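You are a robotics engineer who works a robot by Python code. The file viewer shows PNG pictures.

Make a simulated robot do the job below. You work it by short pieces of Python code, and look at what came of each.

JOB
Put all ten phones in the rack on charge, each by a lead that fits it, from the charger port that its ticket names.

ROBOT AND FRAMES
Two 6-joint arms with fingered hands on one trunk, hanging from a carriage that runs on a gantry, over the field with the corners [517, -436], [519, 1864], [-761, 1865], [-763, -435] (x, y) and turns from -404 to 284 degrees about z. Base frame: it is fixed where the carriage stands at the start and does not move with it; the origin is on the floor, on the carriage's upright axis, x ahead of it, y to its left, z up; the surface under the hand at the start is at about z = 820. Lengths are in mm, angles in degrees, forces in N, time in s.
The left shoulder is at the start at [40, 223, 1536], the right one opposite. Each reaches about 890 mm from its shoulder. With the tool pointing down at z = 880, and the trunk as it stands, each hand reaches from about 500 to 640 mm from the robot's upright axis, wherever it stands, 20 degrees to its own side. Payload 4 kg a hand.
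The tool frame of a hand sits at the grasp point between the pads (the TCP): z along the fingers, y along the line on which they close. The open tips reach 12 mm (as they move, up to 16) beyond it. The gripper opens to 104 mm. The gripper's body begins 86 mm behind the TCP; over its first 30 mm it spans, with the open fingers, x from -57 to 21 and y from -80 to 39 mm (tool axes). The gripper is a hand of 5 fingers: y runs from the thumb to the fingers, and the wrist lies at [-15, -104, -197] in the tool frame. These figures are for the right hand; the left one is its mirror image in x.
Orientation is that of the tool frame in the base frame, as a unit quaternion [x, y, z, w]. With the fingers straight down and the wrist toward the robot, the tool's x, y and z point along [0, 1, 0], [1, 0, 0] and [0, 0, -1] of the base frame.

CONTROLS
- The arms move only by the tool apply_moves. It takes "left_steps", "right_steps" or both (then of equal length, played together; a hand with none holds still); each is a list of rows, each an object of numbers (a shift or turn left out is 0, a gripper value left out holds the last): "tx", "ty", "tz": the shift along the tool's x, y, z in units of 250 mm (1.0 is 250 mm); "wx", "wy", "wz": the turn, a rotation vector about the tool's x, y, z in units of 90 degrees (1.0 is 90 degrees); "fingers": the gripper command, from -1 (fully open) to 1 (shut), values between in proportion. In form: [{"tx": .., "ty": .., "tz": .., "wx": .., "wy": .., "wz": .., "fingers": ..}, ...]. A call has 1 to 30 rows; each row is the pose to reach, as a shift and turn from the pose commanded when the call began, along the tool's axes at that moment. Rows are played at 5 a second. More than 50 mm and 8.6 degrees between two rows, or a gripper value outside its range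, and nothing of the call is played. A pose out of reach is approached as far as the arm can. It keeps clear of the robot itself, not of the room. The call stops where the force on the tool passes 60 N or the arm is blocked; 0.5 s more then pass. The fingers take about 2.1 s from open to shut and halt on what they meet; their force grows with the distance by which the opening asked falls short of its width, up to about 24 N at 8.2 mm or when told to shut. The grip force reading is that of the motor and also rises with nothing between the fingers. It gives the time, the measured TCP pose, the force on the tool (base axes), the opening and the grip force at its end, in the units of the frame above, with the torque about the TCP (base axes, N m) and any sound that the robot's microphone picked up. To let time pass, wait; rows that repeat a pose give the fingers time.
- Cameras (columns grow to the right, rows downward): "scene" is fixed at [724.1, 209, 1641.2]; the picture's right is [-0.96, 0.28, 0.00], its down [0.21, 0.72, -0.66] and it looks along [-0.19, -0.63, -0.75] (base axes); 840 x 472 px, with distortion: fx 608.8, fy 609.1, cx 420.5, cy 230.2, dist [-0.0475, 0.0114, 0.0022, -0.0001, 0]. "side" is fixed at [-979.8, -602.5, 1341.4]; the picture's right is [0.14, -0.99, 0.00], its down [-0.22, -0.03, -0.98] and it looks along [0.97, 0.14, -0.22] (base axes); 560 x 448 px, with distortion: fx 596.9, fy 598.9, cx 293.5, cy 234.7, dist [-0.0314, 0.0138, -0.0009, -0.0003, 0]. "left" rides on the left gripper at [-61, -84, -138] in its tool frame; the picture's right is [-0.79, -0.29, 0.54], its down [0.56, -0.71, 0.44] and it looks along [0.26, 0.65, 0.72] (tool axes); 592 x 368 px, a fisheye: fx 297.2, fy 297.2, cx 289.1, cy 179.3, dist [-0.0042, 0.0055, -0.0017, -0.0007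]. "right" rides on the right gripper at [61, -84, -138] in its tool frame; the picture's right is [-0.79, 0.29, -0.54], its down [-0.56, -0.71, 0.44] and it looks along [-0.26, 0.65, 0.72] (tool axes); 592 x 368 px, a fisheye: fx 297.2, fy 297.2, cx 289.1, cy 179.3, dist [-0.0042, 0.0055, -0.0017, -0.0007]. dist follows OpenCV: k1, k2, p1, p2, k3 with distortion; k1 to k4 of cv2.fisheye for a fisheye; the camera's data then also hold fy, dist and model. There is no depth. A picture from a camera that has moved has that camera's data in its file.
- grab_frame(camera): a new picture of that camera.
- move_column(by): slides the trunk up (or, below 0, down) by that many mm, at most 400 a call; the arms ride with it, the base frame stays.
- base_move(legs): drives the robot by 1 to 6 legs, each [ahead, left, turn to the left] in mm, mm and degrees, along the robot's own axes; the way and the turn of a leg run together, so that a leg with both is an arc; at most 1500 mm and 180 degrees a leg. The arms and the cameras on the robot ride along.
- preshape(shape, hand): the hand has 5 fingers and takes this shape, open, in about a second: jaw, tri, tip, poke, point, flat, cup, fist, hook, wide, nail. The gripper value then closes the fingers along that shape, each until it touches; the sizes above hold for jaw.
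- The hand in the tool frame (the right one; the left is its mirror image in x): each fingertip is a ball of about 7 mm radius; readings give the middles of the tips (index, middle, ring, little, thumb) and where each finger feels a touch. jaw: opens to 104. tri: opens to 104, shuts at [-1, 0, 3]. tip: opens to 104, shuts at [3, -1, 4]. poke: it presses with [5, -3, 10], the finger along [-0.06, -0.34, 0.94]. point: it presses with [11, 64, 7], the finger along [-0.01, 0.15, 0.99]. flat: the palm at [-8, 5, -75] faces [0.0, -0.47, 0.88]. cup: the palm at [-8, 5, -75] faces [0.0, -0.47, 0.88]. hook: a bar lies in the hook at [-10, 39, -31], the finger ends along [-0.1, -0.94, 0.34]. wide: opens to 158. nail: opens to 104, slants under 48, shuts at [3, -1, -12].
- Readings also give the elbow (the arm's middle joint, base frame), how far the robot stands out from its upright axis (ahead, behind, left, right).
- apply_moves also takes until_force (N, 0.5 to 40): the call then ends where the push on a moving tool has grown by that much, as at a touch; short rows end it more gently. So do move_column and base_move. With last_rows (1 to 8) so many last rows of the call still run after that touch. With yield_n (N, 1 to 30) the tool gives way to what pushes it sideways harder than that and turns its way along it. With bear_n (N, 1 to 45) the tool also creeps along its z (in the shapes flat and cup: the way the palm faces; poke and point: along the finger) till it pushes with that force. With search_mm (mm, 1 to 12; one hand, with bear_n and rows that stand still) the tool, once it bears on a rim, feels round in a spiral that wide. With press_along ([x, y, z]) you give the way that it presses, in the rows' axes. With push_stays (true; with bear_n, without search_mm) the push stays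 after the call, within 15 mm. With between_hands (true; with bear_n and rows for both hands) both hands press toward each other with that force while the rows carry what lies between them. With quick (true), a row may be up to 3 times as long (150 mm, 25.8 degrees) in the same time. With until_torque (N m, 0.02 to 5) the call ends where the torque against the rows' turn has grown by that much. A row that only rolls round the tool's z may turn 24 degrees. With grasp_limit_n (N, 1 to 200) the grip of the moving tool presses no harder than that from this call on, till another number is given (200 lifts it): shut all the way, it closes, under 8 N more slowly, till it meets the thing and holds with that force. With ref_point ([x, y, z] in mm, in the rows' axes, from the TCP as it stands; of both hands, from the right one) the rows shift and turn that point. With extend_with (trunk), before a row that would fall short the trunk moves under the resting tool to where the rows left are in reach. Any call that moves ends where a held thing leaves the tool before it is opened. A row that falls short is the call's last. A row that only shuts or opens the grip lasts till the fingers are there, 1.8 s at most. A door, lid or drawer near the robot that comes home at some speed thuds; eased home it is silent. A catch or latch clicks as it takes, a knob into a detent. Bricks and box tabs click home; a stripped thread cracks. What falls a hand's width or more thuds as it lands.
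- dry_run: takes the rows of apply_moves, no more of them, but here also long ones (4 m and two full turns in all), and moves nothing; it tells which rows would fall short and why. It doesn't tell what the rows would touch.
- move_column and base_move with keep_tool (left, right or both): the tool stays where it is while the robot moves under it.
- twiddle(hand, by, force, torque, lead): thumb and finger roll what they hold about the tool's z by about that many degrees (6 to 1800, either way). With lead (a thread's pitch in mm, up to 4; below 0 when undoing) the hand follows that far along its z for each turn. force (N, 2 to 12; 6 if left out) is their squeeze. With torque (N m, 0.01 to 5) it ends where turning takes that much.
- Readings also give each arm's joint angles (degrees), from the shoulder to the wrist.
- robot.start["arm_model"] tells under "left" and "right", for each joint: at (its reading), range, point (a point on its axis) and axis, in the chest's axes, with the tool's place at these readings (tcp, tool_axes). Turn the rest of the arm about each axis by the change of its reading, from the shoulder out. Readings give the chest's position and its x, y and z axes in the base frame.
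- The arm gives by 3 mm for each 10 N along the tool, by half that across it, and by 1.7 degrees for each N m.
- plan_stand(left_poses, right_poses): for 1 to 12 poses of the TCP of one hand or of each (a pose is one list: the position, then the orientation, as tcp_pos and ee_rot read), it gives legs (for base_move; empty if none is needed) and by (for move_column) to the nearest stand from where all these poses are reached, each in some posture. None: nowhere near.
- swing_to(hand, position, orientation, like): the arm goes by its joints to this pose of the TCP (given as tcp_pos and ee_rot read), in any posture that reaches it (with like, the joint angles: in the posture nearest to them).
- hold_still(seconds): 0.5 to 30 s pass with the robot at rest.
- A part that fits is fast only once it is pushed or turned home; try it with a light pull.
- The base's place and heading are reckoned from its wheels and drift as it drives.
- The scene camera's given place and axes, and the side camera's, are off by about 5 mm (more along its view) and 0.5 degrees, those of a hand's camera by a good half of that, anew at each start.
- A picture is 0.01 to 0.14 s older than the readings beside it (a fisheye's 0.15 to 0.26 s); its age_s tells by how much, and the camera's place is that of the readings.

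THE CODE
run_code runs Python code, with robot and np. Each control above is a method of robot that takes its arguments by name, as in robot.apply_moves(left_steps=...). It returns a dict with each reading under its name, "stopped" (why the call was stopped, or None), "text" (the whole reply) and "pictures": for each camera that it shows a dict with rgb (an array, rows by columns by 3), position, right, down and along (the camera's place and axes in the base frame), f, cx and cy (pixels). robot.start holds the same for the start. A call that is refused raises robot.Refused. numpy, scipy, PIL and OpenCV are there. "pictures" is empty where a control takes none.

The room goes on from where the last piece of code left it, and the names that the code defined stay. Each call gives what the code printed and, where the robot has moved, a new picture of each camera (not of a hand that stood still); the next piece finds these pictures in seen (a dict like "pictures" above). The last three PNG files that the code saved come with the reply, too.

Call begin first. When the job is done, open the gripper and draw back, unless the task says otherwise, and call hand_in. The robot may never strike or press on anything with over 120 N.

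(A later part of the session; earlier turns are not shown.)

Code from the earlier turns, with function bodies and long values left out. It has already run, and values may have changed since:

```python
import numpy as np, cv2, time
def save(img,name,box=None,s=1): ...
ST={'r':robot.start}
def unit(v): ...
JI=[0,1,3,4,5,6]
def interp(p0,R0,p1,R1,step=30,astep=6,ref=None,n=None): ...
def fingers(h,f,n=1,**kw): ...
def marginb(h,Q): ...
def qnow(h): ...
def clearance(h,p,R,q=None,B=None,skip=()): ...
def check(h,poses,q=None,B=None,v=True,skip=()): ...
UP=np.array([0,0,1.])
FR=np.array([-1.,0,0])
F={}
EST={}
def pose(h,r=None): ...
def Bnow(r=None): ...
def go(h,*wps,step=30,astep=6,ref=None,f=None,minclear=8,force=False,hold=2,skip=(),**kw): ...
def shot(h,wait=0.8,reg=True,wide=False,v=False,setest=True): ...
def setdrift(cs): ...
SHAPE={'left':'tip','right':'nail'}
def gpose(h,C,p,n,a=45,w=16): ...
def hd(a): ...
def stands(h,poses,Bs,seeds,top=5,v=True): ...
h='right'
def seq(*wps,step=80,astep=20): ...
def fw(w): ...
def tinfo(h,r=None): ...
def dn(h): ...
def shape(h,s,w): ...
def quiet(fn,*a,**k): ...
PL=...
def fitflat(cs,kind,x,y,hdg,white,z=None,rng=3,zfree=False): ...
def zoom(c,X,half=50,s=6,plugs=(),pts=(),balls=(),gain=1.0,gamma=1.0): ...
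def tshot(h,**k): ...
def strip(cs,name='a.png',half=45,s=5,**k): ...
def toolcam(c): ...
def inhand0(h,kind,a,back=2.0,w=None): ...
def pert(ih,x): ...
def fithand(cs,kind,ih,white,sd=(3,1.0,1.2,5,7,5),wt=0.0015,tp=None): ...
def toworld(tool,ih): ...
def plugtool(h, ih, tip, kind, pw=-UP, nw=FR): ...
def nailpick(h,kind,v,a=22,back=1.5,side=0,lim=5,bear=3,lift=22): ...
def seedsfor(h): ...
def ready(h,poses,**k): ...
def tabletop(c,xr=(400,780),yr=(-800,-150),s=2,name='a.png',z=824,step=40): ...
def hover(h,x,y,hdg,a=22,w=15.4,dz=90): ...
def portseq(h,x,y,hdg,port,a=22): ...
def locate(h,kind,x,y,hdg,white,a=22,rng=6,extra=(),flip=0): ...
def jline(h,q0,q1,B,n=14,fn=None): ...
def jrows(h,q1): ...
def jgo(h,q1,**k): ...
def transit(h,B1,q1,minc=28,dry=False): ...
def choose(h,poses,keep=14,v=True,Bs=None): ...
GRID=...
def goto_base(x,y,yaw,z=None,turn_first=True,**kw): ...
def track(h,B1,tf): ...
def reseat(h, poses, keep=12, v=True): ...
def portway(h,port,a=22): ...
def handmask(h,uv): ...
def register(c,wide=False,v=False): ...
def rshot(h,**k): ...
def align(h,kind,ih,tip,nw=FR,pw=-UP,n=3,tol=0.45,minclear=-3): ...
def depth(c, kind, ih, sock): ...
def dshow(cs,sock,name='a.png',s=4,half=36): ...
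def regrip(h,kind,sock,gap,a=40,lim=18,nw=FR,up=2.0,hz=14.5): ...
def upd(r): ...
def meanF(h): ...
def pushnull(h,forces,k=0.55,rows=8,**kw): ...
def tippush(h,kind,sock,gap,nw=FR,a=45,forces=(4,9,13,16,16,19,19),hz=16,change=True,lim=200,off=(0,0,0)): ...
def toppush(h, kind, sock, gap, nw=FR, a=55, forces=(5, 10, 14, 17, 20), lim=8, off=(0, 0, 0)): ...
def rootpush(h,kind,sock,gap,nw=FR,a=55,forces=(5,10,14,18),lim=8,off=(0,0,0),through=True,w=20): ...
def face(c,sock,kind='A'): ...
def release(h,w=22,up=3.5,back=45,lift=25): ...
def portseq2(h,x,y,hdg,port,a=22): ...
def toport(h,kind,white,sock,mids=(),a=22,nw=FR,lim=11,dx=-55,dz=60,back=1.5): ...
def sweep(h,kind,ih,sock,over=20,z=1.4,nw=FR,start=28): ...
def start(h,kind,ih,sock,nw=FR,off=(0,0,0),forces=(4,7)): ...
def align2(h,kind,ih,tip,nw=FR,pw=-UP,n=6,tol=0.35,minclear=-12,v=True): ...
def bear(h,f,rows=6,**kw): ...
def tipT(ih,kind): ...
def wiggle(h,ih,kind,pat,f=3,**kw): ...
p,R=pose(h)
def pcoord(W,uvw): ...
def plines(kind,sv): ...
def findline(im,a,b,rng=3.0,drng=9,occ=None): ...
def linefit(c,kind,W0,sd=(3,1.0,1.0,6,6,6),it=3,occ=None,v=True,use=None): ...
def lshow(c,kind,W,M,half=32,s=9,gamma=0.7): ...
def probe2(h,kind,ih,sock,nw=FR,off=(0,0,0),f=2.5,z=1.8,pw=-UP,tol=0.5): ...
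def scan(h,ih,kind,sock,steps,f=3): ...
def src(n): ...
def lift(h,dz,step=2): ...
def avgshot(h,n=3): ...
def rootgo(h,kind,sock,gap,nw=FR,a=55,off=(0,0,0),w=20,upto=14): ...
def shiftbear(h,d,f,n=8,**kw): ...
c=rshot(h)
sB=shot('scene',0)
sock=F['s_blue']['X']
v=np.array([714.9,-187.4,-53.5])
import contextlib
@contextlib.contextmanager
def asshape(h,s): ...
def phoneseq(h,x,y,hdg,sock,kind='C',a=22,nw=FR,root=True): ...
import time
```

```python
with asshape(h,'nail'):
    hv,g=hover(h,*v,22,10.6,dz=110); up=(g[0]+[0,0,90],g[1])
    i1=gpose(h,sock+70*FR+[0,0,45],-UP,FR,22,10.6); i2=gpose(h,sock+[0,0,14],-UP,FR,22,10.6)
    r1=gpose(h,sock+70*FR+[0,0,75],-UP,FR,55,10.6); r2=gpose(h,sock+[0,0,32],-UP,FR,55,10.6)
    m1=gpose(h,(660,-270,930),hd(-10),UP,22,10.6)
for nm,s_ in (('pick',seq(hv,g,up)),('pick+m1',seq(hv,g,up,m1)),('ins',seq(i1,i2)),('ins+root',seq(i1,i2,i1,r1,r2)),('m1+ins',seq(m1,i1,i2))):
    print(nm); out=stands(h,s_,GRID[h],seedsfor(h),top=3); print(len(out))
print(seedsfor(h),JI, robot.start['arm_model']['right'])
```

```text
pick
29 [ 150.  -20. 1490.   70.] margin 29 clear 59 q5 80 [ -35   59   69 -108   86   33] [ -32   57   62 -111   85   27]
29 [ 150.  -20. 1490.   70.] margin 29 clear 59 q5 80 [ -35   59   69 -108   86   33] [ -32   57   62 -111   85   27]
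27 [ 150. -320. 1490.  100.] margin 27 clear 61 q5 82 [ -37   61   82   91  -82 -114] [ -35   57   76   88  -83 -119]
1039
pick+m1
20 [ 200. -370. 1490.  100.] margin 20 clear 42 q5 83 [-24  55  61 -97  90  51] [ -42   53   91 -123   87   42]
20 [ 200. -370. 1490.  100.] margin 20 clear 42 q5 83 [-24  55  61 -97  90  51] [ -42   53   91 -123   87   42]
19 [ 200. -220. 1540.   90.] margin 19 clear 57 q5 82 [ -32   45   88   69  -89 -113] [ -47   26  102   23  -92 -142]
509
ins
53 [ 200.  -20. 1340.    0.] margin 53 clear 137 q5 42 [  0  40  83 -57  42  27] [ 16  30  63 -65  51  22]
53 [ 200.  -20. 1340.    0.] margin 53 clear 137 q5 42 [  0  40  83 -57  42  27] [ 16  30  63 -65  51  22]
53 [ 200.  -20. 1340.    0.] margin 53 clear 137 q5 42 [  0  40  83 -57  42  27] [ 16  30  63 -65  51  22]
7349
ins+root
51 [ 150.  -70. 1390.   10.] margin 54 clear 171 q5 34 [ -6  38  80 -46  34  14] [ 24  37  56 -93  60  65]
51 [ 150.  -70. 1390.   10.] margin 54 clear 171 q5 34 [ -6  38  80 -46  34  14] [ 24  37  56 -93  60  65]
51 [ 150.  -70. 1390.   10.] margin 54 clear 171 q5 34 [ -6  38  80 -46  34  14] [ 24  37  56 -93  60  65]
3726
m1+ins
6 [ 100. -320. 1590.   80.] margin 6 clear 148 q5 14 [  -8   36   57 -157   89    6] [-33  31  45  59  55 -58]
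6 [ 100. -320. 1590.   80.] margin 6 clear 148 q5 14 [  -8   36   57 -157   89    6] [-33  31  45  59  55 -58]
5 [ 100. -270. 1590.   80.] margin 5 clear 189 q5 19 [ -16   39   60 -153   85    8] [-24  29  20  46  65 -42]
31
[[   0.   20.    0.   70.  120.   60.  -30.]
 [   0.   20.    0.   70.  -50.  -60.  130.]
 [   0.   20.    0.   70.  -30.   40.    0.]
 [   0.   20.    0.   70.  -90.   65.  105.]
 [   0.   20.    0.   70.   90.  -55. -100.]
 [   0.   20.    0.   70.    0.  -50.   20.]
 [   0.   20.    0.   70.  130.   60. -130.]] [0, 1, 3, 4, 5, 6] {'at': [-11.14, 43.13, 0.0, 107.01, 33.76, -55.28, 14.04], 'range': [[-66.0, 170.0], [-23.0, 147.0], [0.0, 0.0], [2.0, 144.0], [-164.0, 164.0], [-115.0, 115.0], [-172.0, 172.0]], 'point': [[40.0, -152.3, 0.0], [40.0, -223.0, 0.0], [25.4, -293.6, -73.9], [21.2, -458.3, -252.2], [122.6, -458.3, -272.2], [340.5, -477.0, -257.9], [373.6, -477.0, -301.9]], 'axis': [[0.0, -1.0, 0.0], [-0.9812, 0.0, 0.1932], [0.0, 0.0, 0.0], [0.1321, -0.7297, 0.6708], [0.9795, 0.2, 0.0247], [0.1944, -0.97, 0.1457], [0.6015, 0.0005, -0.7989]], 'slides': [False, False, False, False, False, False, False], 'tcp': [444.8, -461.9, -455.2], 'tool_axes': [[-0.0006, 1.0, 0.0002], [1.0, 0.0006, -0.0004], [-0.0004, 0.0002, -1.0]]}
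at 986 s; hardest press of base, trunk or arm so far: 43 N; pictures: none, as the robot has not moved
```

```python
def okpath(h,ps,mm=8):
    o=check(h,ps,v=False); return o['bad'] is None and o['margin']>=mm and o['jump']<40
def travel(h,*wps,step=20,astep=5,keep=12,minclear=0,**kw):
    # follow the way with the tool, sliding the base under it where the arm alone can't
    ps=seq(pose(h),*wps,step=60,astep=15)[1:]
    while ps:
        n=len(ps); done=False
        for m in sorted({n,max(1,3*n//4),max(1,n//2),max(1,n//4),1},reverse=True):
            try: reseat(h,ps[:m],keep=keep); done=True; break
            except RuntimeError as e:
                if 'no stand' not in str(e): raise
        if not done: raise RuntimeError('travel stuck, %d left'%n)
        r=go(h,*ps[:m],step=step,astep=astep,minclear=minclear,**kw); ps=ps[m:]
        if r['stopped']: raise RuntimeError('stopped '+str(r['stopped']))
out=stands(h,seq(hv,g,up),GRID[h],seedsfor(h),v=False)
out=[o for o in out if o[5][5]>0 and o[5][4]<0 and o[1][3]<=70]
for o in out[:6]: print(round(o[0]),o[1],np.round(o[5]))
o=out[0]; transit(h,o[1],o[5]); go(h,hv); shape(h,'nail',19); c=shot(h,wide=True,v=True)
if c['n']>=5: setdrift([c])
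```

```text
29 [ 150.  -20. 1490.   70.] [ -35.   59.    0.   69. -108.   86.   33.]
29 [ 150.  -20. 1490.   70.] [ -35.   59.    0.   69. -108.   86.   33.]
27 [ 100.  -20. 1440.   70.] [-39.  69.   0.  68. -97.  85.  29.]
26 [ 200.   80. 1490.   60.] [ -40.   60.    0.   77. -113.   83.   32.]
26 [ 200.   80. 1490.   60.] [ -40.   60.    0.   77. -113.   83.   32.]
26 [ 150.  180. 1440.   50.] [ -35.   69.    0.   70. -111.   86.   17.]
transit via 6 clear [99. 48.] cap [80. 43.]
at 1002 s; hardest press of base, trunk or arm so far: 43 N; pictures: scene, right, left, side
```

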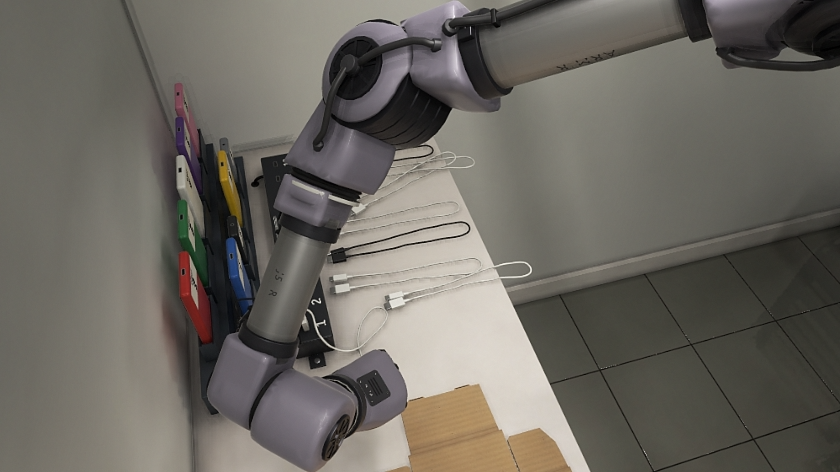

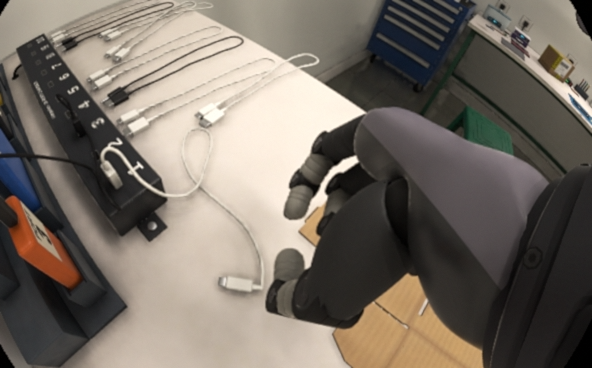

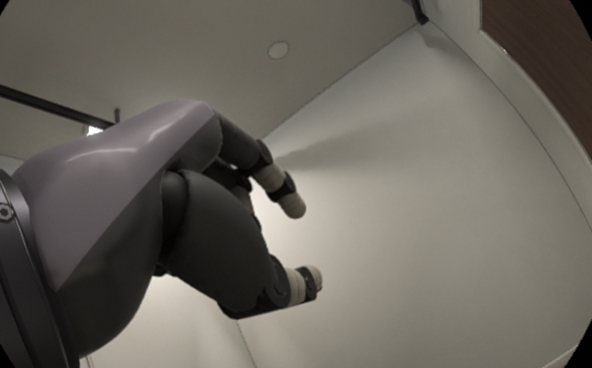

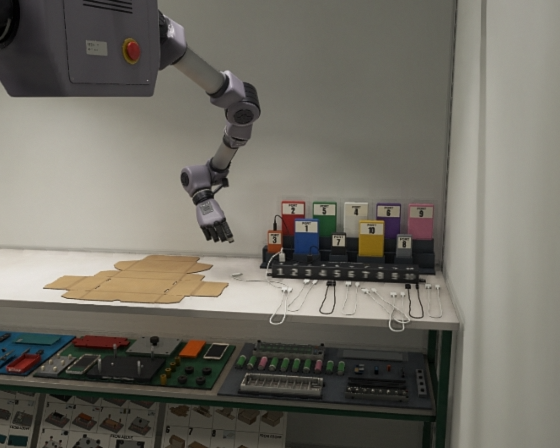

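```python
print(c['n']); print(src('play')); print(src('observe'))
v2,c=locate(h,'C',*v,True,rng=9); save(zoom(c,c['W'][1],60,5,[c['W']]),'b.png')
```

```text
0
#19 def play(h,poses,f=None,**kw):
    r=None
    for i in range(0,len(poses),30):
        p0,R0=pose(h); ch=poses[i:i+30]; rows=[row(p0,R0,p,R,f) for p,R in ch]
        r=upd(robot.apply_moves(**{h+'_steps':rows},**kw))
        pm,Rm=mpose(h)
        plain=not r['stopped'] and not any(k in kw for k in ('bear_n','yield_n','search_mm'))
        if plain and (np.linalg.norm(pm-ch[-1][0])<12 or i+30<len(poses)): EST[h]=(np.array(ch[-1][0],float),ch[-1][1])
        else: EST[h]=None
        if r['stopped']: print('STOPPED',r['stopped']); break
    return r

#17 def observe(c,rng=6,thr=0.75,keys=None,minq=1/700):
    out=[]
    for k,f in F.items():
        if keys is not None and k not in keys: continue
        if not visible(c,f['X'],f['n']) or quality(c,f)<minq or occluded(c,f['X'],k[2:]): continue
        uv,sc=matchf(c,f,rng)
        if sc>thr: out.append((k,uv,sc))
    return out

flat [ 715.16 -184.67  -54.28] 0.314 n 0
at 1004 s; hardest press of base, trunk or arm so far: 43 N; pictures: scene, right, side, b.png
```

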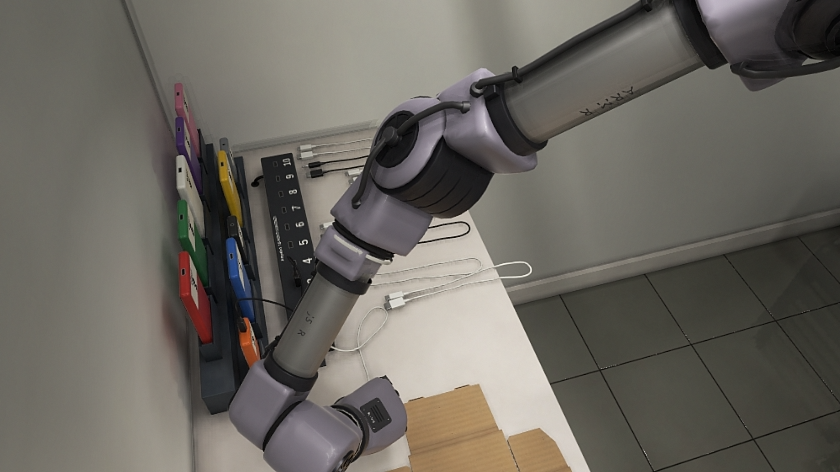

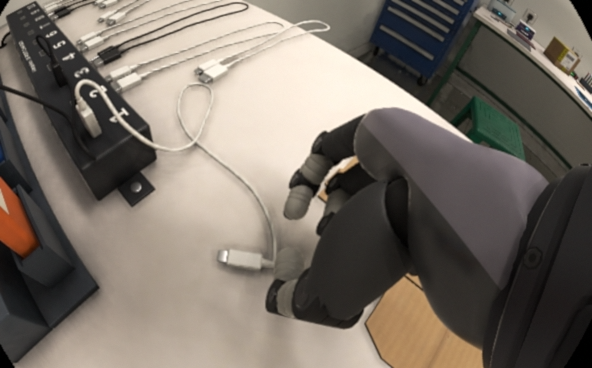

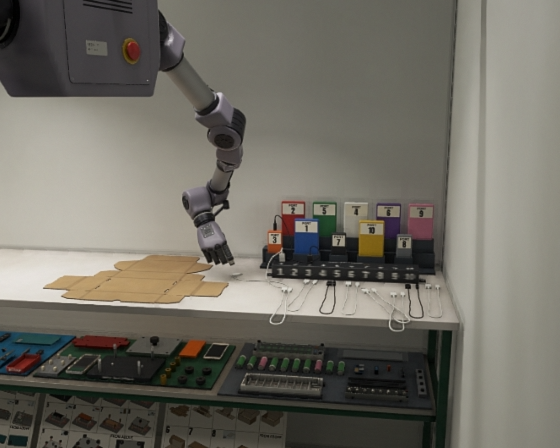

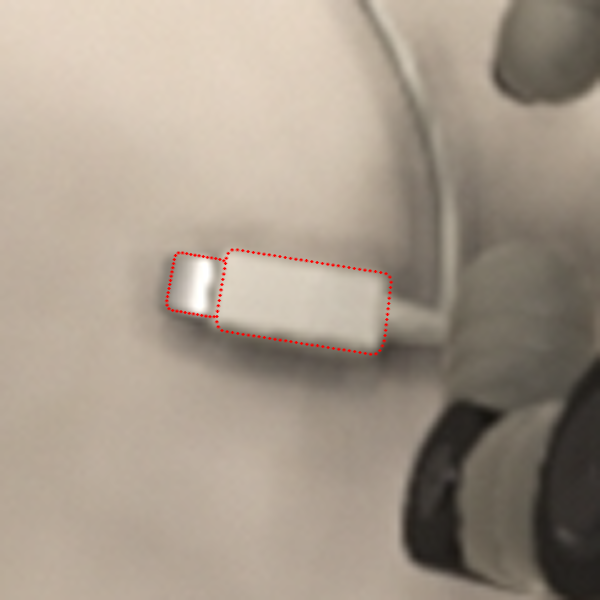

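```python
fingers(h,fw(19),2)
cs=nailpick(h,'C',v2,a=22,back=1.0); strip(cs,half=45,s=4); tinfo(h)
```

```text
r w 20.5 g 0.0 F [-0.48, 0.12, 2.99] I [7.3, 15.7, -12.0] T [0.4, -18.3, -13.5] touch [None, None, None, None, [-3.3, -11.3, -6.2]] [] 
 tips [array([ 702.21, -193.38,  828.8 ]), array([ 731.3 , -174.45,  829.77])] 0
r w 8.5 g 2.1 F [-0.4, 0.31, 1.86] I [7.1, 9.0, -12.5] T [1.5, -12.5, -13.9] touch [[5.2, 4.2, -11.3], None, None, None, [0.2, -7.2, -11.0]] [] 
r w 8.7 g 2.8 F [-0.26, 0.2, -0.23] I [7.1, 9.0, -12.5] T [0.4, -13.4, -13.5] touch [[3.6, 5.0, -10.0], None, None, None, [1.6, -6.8, -11.6]] [] 
r w 8.7 g 2.8 F [-0.26, 0.2, -0.23] I [7.1, 9.0, -12.5] T [0.4, -13.4, -13.5] touch [[3.6, 5.0, -10.0], None, None, None, [1.6, -6.8, -11.6]] []
at 1016 s; hardest press of base, trunk or arm so far: 43 N; pictures: scene, right, side, a.png
```

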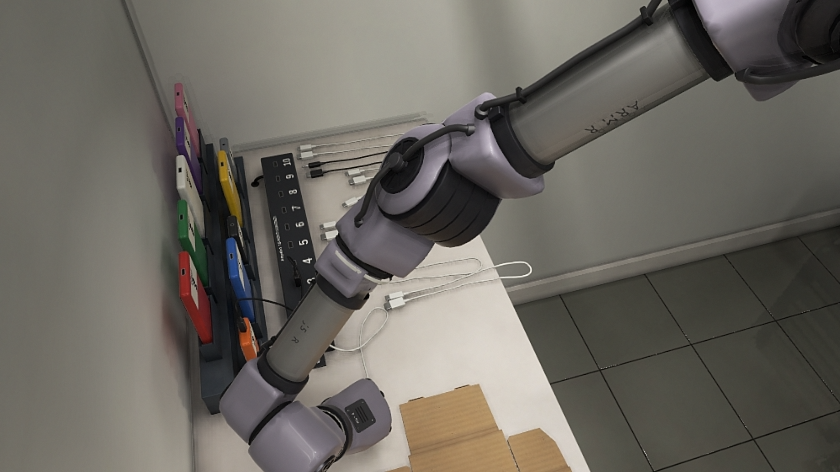

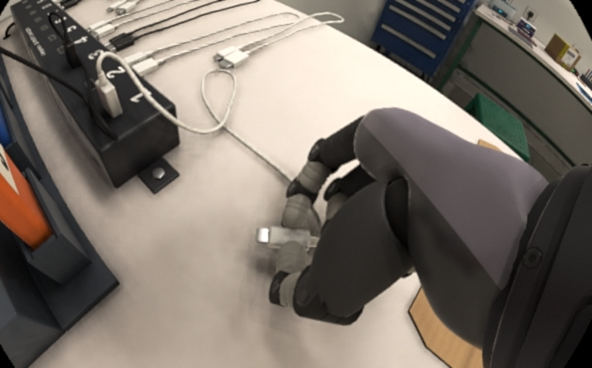

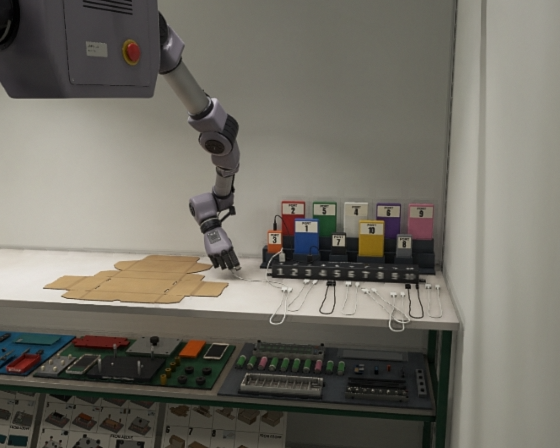

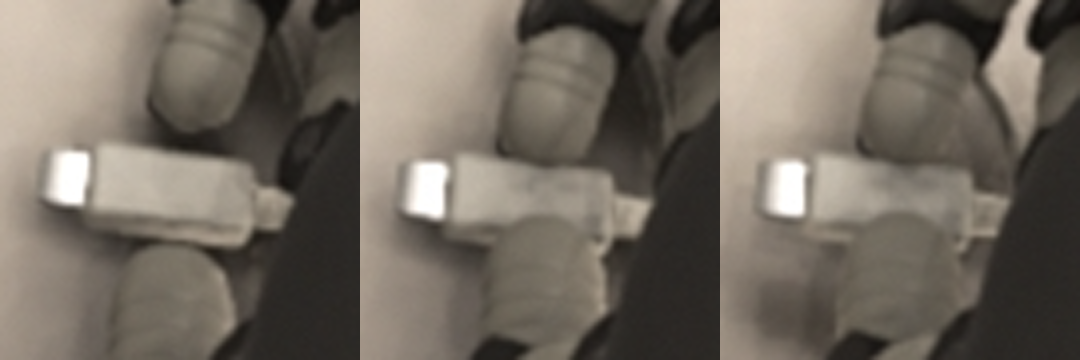

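```python
fingers(h,1.0,5,grasp_limit_n=10); c1=tshot(h)
ih0=pert(inhand0(h,'C',22,1.0),np.array([-0.5,1.6,1.0,0,0,0]))
x,s_=fithand([c1],'C',ih0,True,sd=(3,0.7,1.8,4,4,4)); print(x,s_); ih=pert(ih0,x)
lift(h,60,15); c2=tshot(h)
save(np.hstack([zoom(toolcam(c_),ih[0]+5*ih[1],30,6,[('C',*ih)]) for c_ in (cs[1],c1,c2)]),'a.png')
```

```text
r w 6.5 g 4.0 F [-0.03, -0.05, 0.1] I [7.1, 9.0, -12.5] T [0.4, -13.4, -13.5] touch [[3.1, 4.0, -9.8], None, None, None, [1.1, -6.8, -9.5]] [] 
[ 1.35  1.15  0.17  1.99  1.58 -0.85] 0.2653867805245163
r w 6.3 g 4.2 F [-0.21, -0.02, -0.14] I [7.1, 9.0, -12.5] T [0.4, -13.4, -13.5] touch [[3.7, 3.5, -8.9], None, None, None, [2.2, -7.9, -8.7]] []
at 1020 s; hardest press of base, trunk or arm so far: 43 N; pictures: scene, right, side, a.png
```

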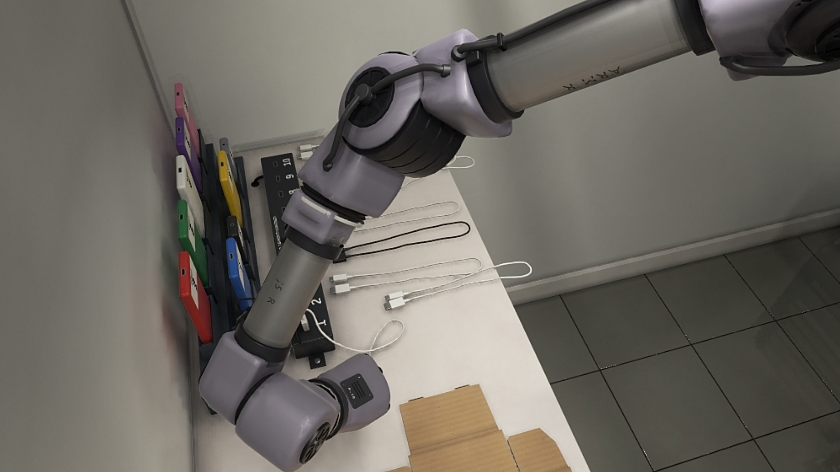

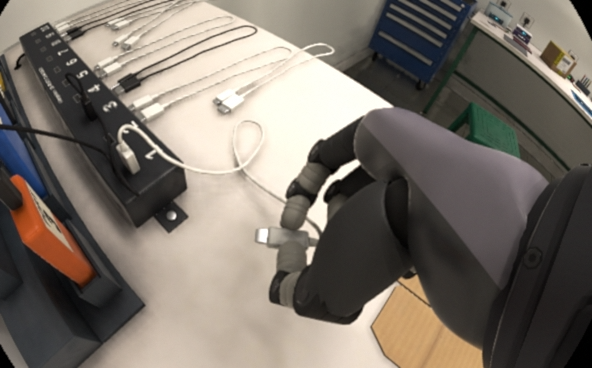

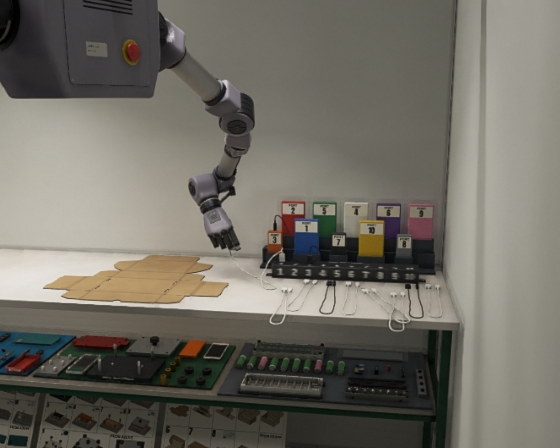

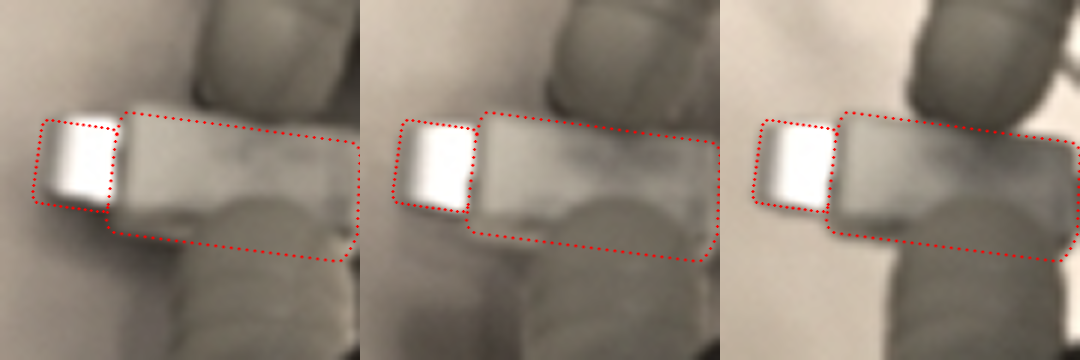

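```python
for i in range(2):
    upd(robot.apply_moves(right_steps=[{'fingers':1.0}]*8,grasp_limit_n=10)); tinfo(h)
c3=tshot(h); print(ST['r']['text'])
save(np.hstack([zoom(toolcam(c_),ih[0]+5*ih[1],30,6,[('C',*ih)]) for c_ in (c2,c3)]),'a.png')
```

```text
r w 6.3 g 4.4 F [-0.05, 0.12, -0.06] I [7.1, 9.0, -12.5] T [0.4, -13.4, -13.5] touch [[3.4, 3.6, -8.8], None, None, None, [2.0, -7.8, -9.4]] [] 
r w 6.3 g 4.6 F [0.06, -0.06, -0.17] I [7.1, 9.0, -12.5] T [0.4, -13.4, -13.5] touch [[3.4, 3.9, -9.4], None, None, None, [1.4, -7.9, -9.1]] [] 
r w 6.3 g 4.5 F [-0.25, -0.07, -0.25] I [7.1, 9.0, -12.5] T [0.4, -13.4, -13.5] touch [[3.8, 4.3, -9.0], None, None, None, [1.7, -8.0, -8.7]] [] 
time_s: 1024.6
left_tcp_pos: [17.2, 591.9, 1240.4]
left_ee_rot: [-0.048, 0.796, 0.603, -0.012]
left_contact_force: [0.7, -0.3, -0.4]
left_mean force: [-0.06, -0.06, -0.14]
left_moment: [0.03, 0.01, -0.04]
left_grip_width: 31.4
left_grip_force: 0.1
left_shape: tip
left_fingertips: [[-6.4, 22.1, 4.1], [10.3, -4.0, -46.6], [26.1, -6.8, -55.1], [42.0, -9.0, -61.8], [0.2, -23.0, 3.3]]
left_joint angles: [-10.1, 9.6, 0.0, 124.7, 99.6, 29.8, -99.5]
left_elbow: [-114.2, 86.7, 1154.0]
right_tcp_pos: [715.4, -186.6, 896.4]
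right_ee_rot: [0.807, -0.558, 0.174, 0.082]
right_contact_force: [-0.7, 0.0, 0.1]
right_mean force: [-0.25, -0.07, -0.25]
right_moment: [0.02, 0.01, -0.01]
right_grip_width: 6.3
right_grip_force: 4.5
right_shape: nail
right_fingertips: [[7.1, 9.0, -12.5], [-9.2, -2.6, -56.6], [-27.5, -4.9, -63.8], [-42.9, -6.8, -69.1], [0.4, -13.4, -13.5]]
right_touch: [[3.8, 4.3, -9.0], -, -, -, [1.7, -8.0, -8.7]]
right_joint angles: [-28.6, 54.6, 0.0, 58.8, -113.8, 85.9, 25.6]
right_elbow: [610.9, -221.5, 1301.0]
trunk travel left (down, up): [-666.0, 134.0]
robot x, y, heading: [151.3, -21.7, 69.9]
stands out: [556.0, 109.0, 374.0, 707.0]
chest position: [148.4, -20.6, 1488.9]
chest axes: [[0.3444, 0.9388, 0.0], [-0.9388, 0.3444, 0.0], [0.0, 0.0, 1.0]]
hardest press of base, trunk or arm so far: 43 N
stops so far: 1
at 1025 s; hardest press of base, trunk or arm so far: 43 N; pictures: scene, side, a.png
```

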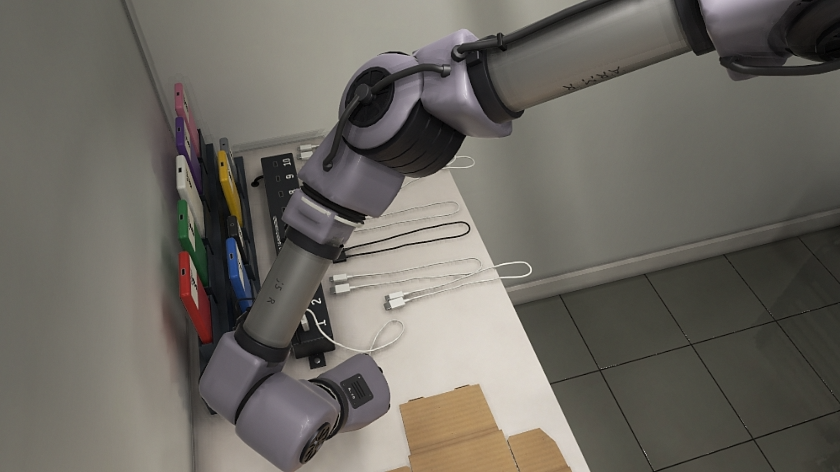

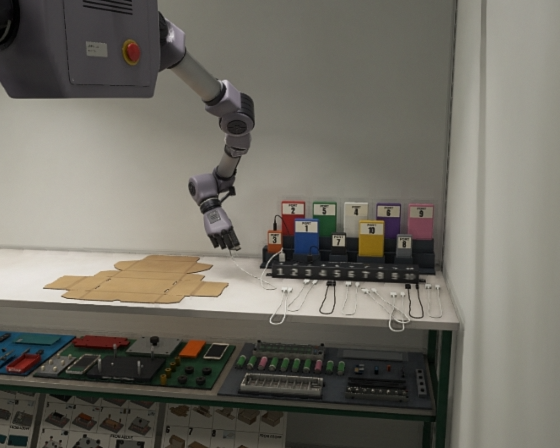

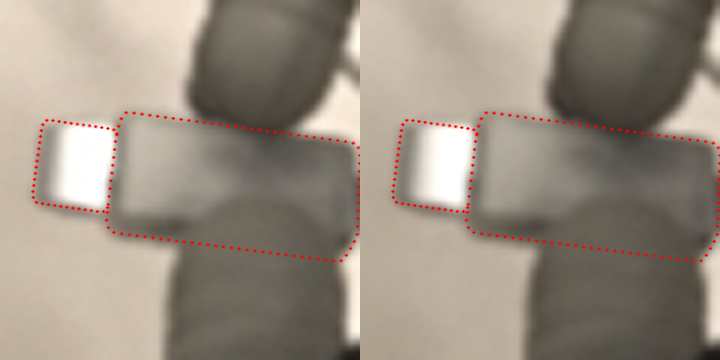

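```python
m1=gpose(h,(670,-240,940),hd(-20),UP,22,10.6)
m2=gpose(h,(700,-310,990),unit([1,0,-0.9]),unit([-0.9,0,-1])*-1 if False else unit([0.9,0,1]),22,10.6)
print(m2[1], plugtool(h,ih,sock+70*FR+[0,0,30],'C')[1], m1[1])
i1=plugtool(h,ih,sock+60*FR+[0,0,25],'C')
for p_ in interp(*m1,*i1,1000,25): print(toworld(p_,ih))
```

```text
[[ 0.91 -0.23 -0.34]
 [-0.25 -0.97 -0.03]
 [-0.32  0.12 -0.94]] [[-0.4   0.04  0.91]
 [ 0.23  0.97  0.06]
 [-0.89  0.23 -0.4 ]] [[ 0.75 -0.56  0.34]
 [-0.54 -0.82 -0.16]
 [ 0.37 -0.06 -0.93]]
(array([ 686.64, -261.66,  950.2 ]), array([ 0.8 , -0.59, -0.12]), array([-0.08, -0.31,  0.95]))
(array([ 699.69, -285.08,  963.42]), array([ 0.61, -0.74, -0.28]), array([-0.25, -0.52,  0.82]))
(array([ 712.01, -307.84,  975.81]), array([ 0.41, -0.78, -0.47]), array([-0.45, -0.62,  0.64]))
(array([ 723.88, -329.55,  987.59]), array([ 0.22, -0.71, -0.67]), array([-0.66, -0.61,  0.43]))
(array([ 735.65, -350.  ,  999.07]), array([ 0.07, -0.53, -0.84]), array([-0.84, -0.49,  0.24]))
(array([ 747.72, -369.18, 1010.63]), array([-0.01, -0.28, -0.96]), array([-0.96, -0.28,  0.09]))
(array([ 760.4 , -387.3 , 1022.62]), array([ 0., -0., -1.]), array([-1., -0., -0.]))
at 1025 s; hardest press of base, trunk or arm so far: 43 N; pictures: none, as the robot has not moved
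```

```python
p,R=pose(h); u1=(p+[-15,-30,60],R)
ps=seq(u1,i1,step=40,astep=12); print([clearance(h,*s)[0] for s in ps])
k=len(ps)//2
travel(h,u1,ps[k]); c=tshot(h); save(zoom(toolcam(c),ih[0]+5*ih[1],30,6,[('C',*ih)]),'a.png')
```

```text
[101.1, 95.0, 89.3, 87.5, 89.8, 79.9, 73.3, 69.8, 70.2, 70.9, 71.2, 71.0, 70.3]
reseat 18 [ 150.  130. 1540.   50.] way 18 [  -1   45   36 -146   85    1] [-42  56  28 -34  69 -25]
r w 6.0 g 4.6 F [0.26, 0.38, 0.05] I [6.8, 7.4, -11.6] T [0.4, -13.4, -13.5] touch [[2.1, 5.3, -6.6], None, None, None, [0.6, -6.8, -7.8]] []
at 1038 s; hardest press of base, trunk or arm so far: 43 N; pictures: scene, right, left, side, a.png
```

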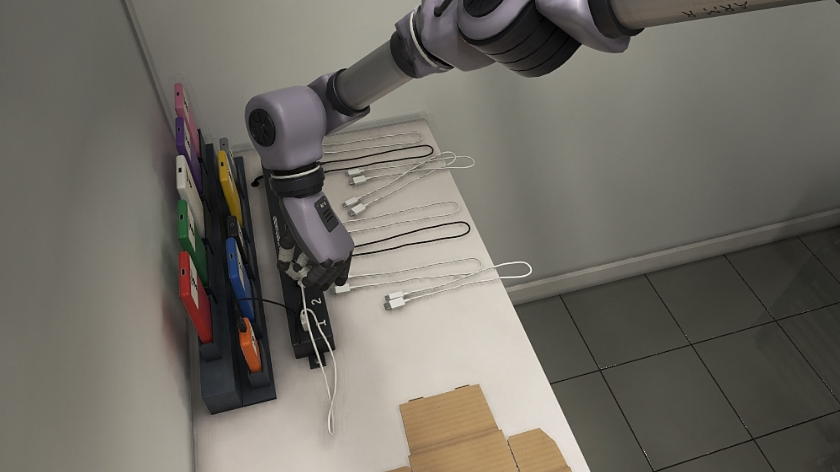

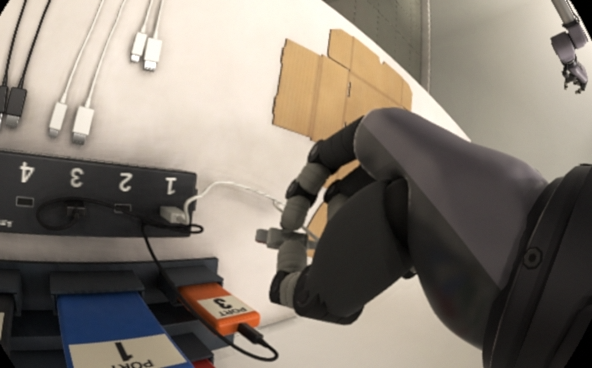

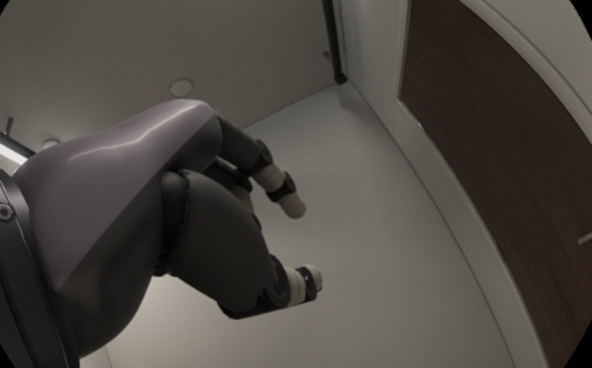

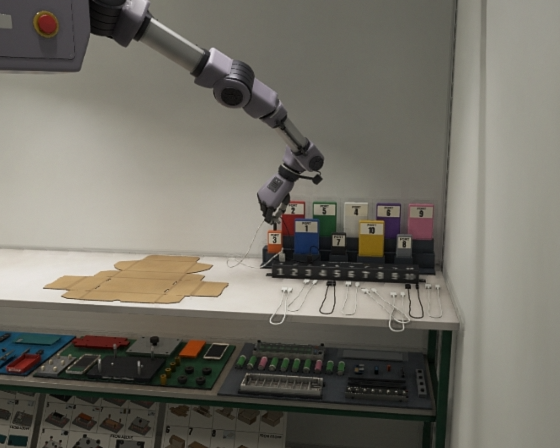

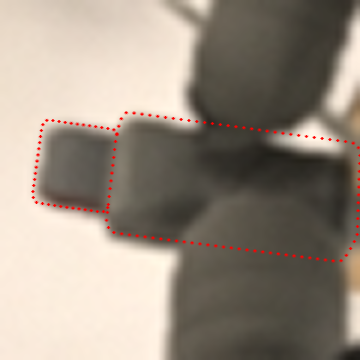

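```python
gd=gpose(h,(700,-205,828.3),hd(-55),UP,22,10.6)
travel(h,ps[k//2],(gd[0]+[0,0,70],gd[1]),(gd[0]+[0,0,14],gd[1])); c=tshot(h)
quiet(go,h,(gd[0]+[0,0,-5],gd[1]),step=1.5,until_force=2,minclear=-9); EST[h]=None; c1=tshot(h)
fingers(h,fw(19),3); lift(h,25,6); c2=tshot(h); strip([c,c1,c2],half=55,s=3)
```

```text
reseat 2 [ 200.  180. 1540.   50.] way 20 [-47  52  23 -29  73 -34] [   6   40    4 -148   61  -10]
Traceback (most recent call last):
  File "code138", line 2, in <module>
    travel(h,ps[k//2],(gd[0]+[0,0,70],gd[1]),(gd[0]+[0,0,14],gd[1])); c=tshot(h)
    ~~~~~~^^^^^^^^^^^^^^^^^^^^^^^^^^^^^^^^^^^^^^^^^^^^^^^^^^^^^^^^^^
  File "code131", line 13, in travel
    r=go(h,*ps[:m],step=step,astep=astep,minclear=minclear,**kw); ps=ps[m:]
RuntimeError: path refused {'n': 21, 'bad': (20, 3), 'margin': 6, 'jump': 17, 'clear': (22.7, 'table', 10, 20), 'q': array([   4.,   40.,    0.,    8., -147.,   62.,   -9.])}
at 1040 s; hardest press of base, trunk or arm so far: 43 N; pictures: scene, left, side
```

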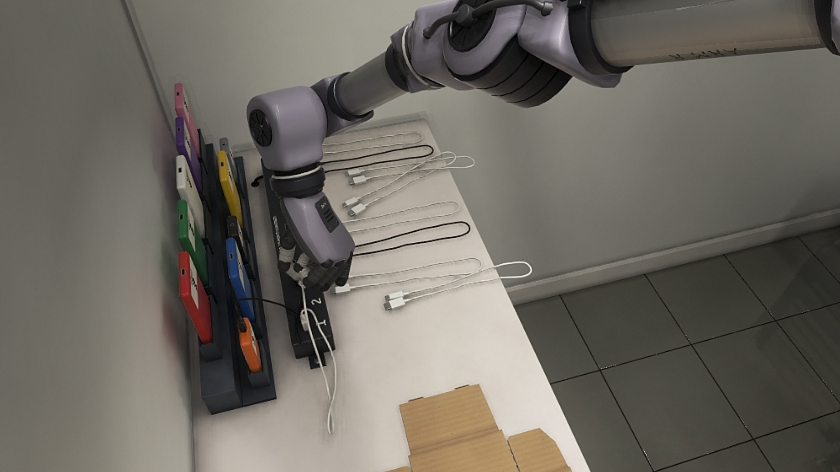

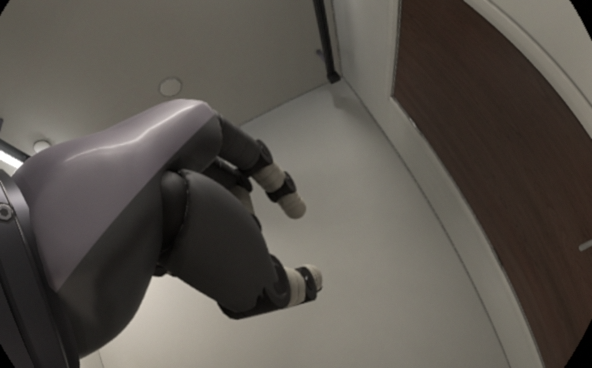

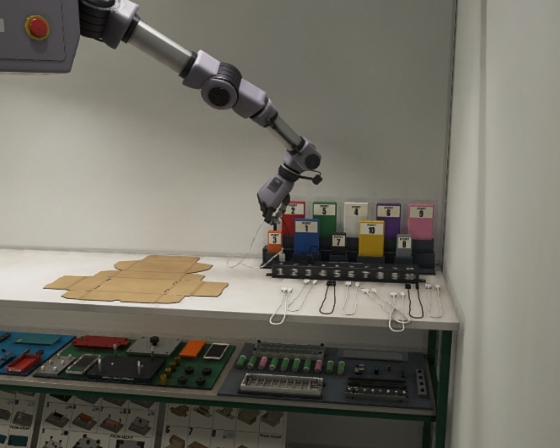

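```python
def reseat(h,poses,keep=12,v=True,need=10):
    q0=qnow(h); ps=[pose(h)]+list(poses); cur=stands(h,ps[1:],Bnow()[None],[q0],v=False)
    if cur and cur[0][0]>=keep and Bnow()[0]<208 and np.abs(cur[0][5]-q0).max()<45: print('stay',round(cur[0][0])); return
    out=[o for o in stands(h,ps,GRID[h],[q0],v=False) if o[0]>=need]; B0=Bnow(); out.sort(key=lambda o:-(min(o[0],28)-np.linalg.norm(o[1][:3]-B0[:3])/80-abs(o[1][3]-B0[3])/10))
    for o in out[:60]:
        res=[(track(h,o[1],tf),tf) for tf in ((False,) if B0[0]>206 else (True,False))]; (m,q),tf=max(res,key=lambda r:r[0][0])
        if m>=min(8,marginb(h,q0[None])[0]-1) and np.abs(q-o[5]).max()<5:
            print('reseat',round(o[0]),o[1],'way',round(m),np.round(o[5][JI]).astype(int),np.round(o[6][JI]).astype(int))
            goto_base(o[1][0],o[1][1],o[1][3],o[1][2],tf,keep_tool=h); return
    raise RuntimeError('no stand to slide to (%d)'%len(out))
print(src('track'))
travel(h,ps[k//2],(gd[0]+[0,0,70],gd[1]),(gd[0]+[0,0,14],gd[1])); c=tshot(h)
quiet(go,h,(gd[0]+[0,0,-5],gd[1]),step=1.5,until_force=2,minclear=-9); EST[h]=None; c1=tshot(h)
fingers(h,fw(19),3); lift(h,25,6); c2=tshot(h); strip([c,c1,c2],half=55,s=3)
```

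```text
#78 def track(h,B1,tf):
    p,R=pose(h); q=qnow(h); m=99; c=999
    for B in bpath(Bnow(),np.array(B1,float),tf):
        Q,E=ikb(h,p,R,B,q,20)
        if E[0]>1.5 or np.abs(Q[0]-q).max()>35: return -1,q
        q=Q[0]; m=min(m,marginb(h,Q)[0],abs(q[5])*1.5,armclear(h,Q,B[None])[0]/2,(tclear(other(h),qnow(other(h)),B)-20),bodyclear(B)-20)
    return m,q

reseat 26 [ 200.  180. 1540.   40.] way 19 [-36  58  30 -44  71 -26] [ -13   50   49 -131   81    2]
reseat 25 [ 200.  130. 1490.   50.] way 27 [ -39   63   66 -105   73   18] [ -15   44   48 -139   82    9]
r w 3.9 g 4.4 F [0.01, 0.21, -0.11] I [7.2, 8.3, -11.1] T [1.2, -12.6, -13.4] touch [[1.9, 5.1, -5.0], None, None, None, [2.7, -7.3, -6.7]] [] 
r w 4.5 g 4.3 F [0.1, -0.12, 0.42] I [7.2, 8.3, -11.1] T [-0.8, -11.6, -13.4] touch [[2.7, 4.8, -4.5], None, None, None, [1.3, -6.6, -6.4]] [] 
r w 19.0 g 0.0 F [0.03, -0.02, 0.14] I [7.3, 16.4, -11.6] T [0.3, -18.2, -13.3] touch None []
at 1060 s; hardest press of base, trunk or arm so far: 43 N; pictures: scene, right, left, side, a.png
```

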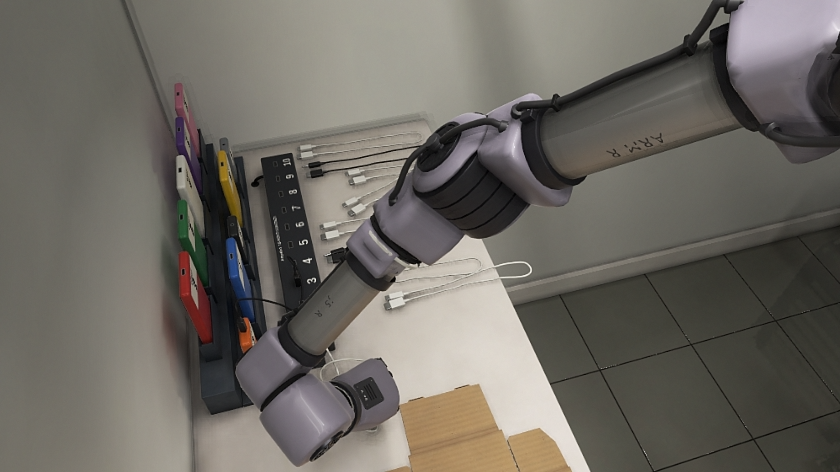

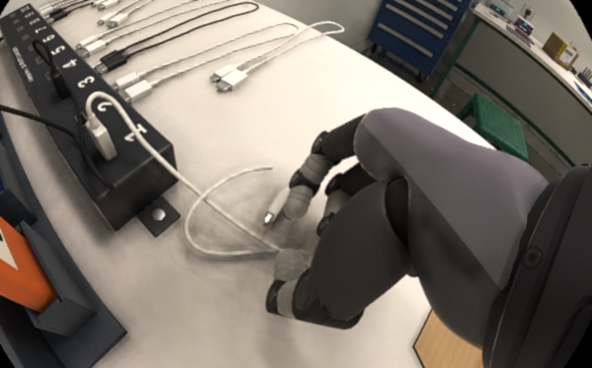

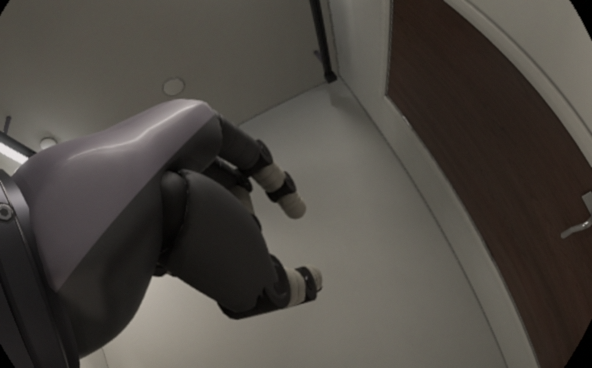

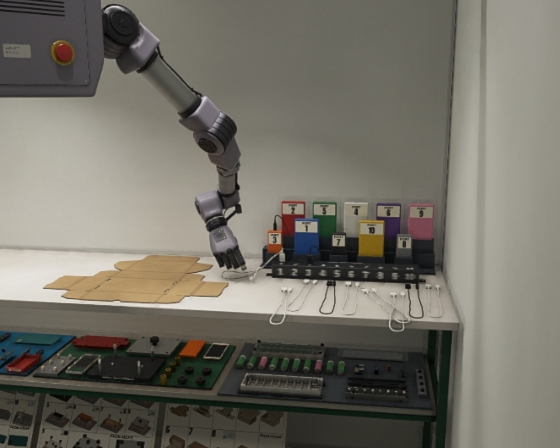

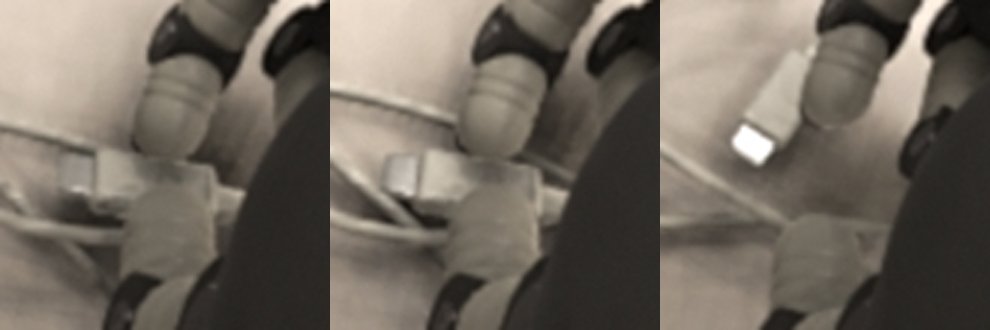

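```python
p,R=pose(h); travel(h,(p+[-20,-10,90],R)); c=shot(h,wide=True,v=True); tabletop(c,(560,800),(-360,-100),3,name='a.png'); save(zoom(c,np.array([690,-220,824.]),110,3),'b.png')
```

```text
stay 27
reg n 5 rms 0.17 shift [-3.55 -2.07  0.28] [-0.16 -0.62  0.  ]
at 1065 s; hardest press of base, trunk or arm so far: 43 N; pictures: scene, right, side, a.png, b.png
```

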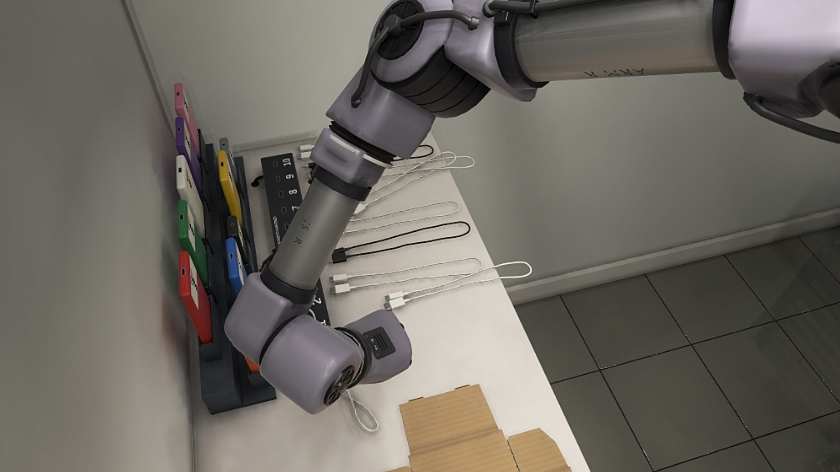

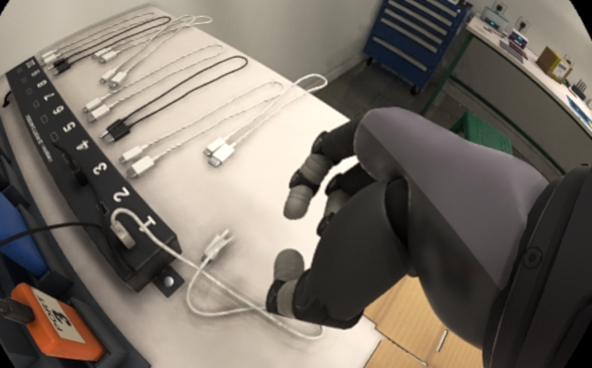

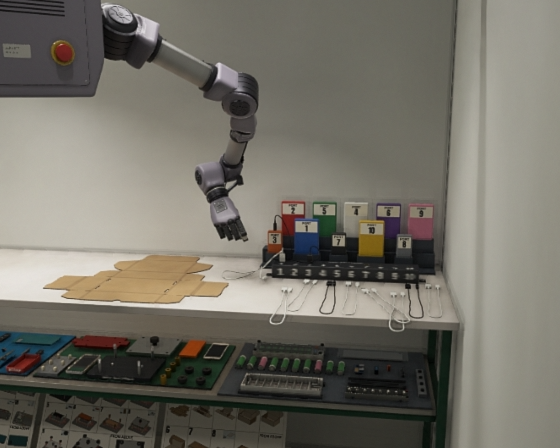

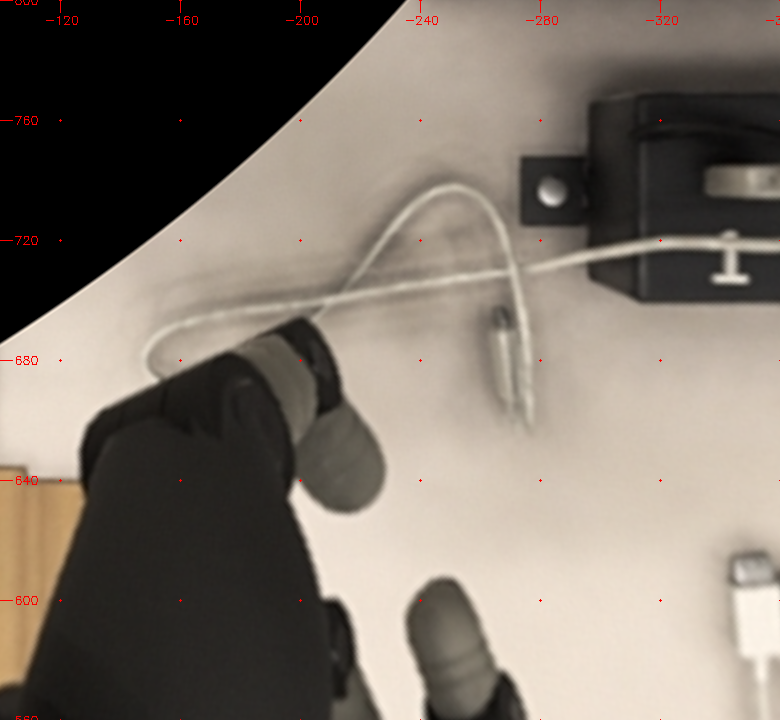

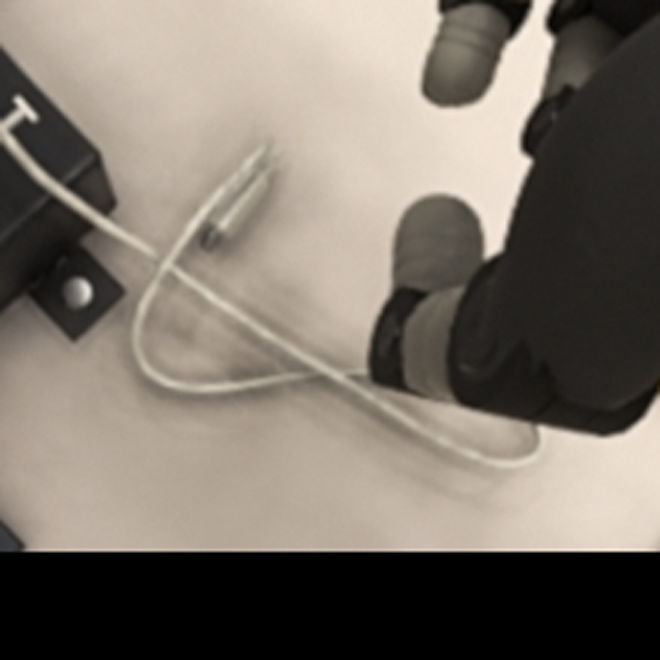

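```python
setdrift([c]); cA=shot(h,wait=2)
hv2,g2=hover(h,640,-330,10,22,10.6,dz=90)
c=ready(h,seq(hv2,g2)); cB=shot(h,wide=True,v=True); sB=shot('scene',0)
X=np.array([690,-240,824.])
save(np.hstack([zoom(cA,X,70,4),zoom(cB,X,70,4)]),'b.png'); save(zoom(sB,X,70,6),'a.png')
```

```text
drift yaw 0.08 at work [-3.61 -0.94  0.  ]
stand 32 [ 150.  130. 1490.   20.] margin 32 clear 168 q5 50 [-23  32  86 -10 -67 139] [ -7  23  56 -21 -50 140]
transit via 4 clear [99. 60.] cap [80. 60.]
reg n 24 rms 0.22 shift [4.04 1.63 0.61] [-0.04 -0.1  -0.03]
drift yaw 0.05 at work [ 0.06  0.74 -0.  ]
reg n 24 rms 0.21 shift [ 0.29 -0.09  0.61] [-0.04 -0.1   0.  ]
at 1090 s; hardest press of base, trunk or arm so far: 43 N; pictures: scene, right, left, side, b.png, a.png
```

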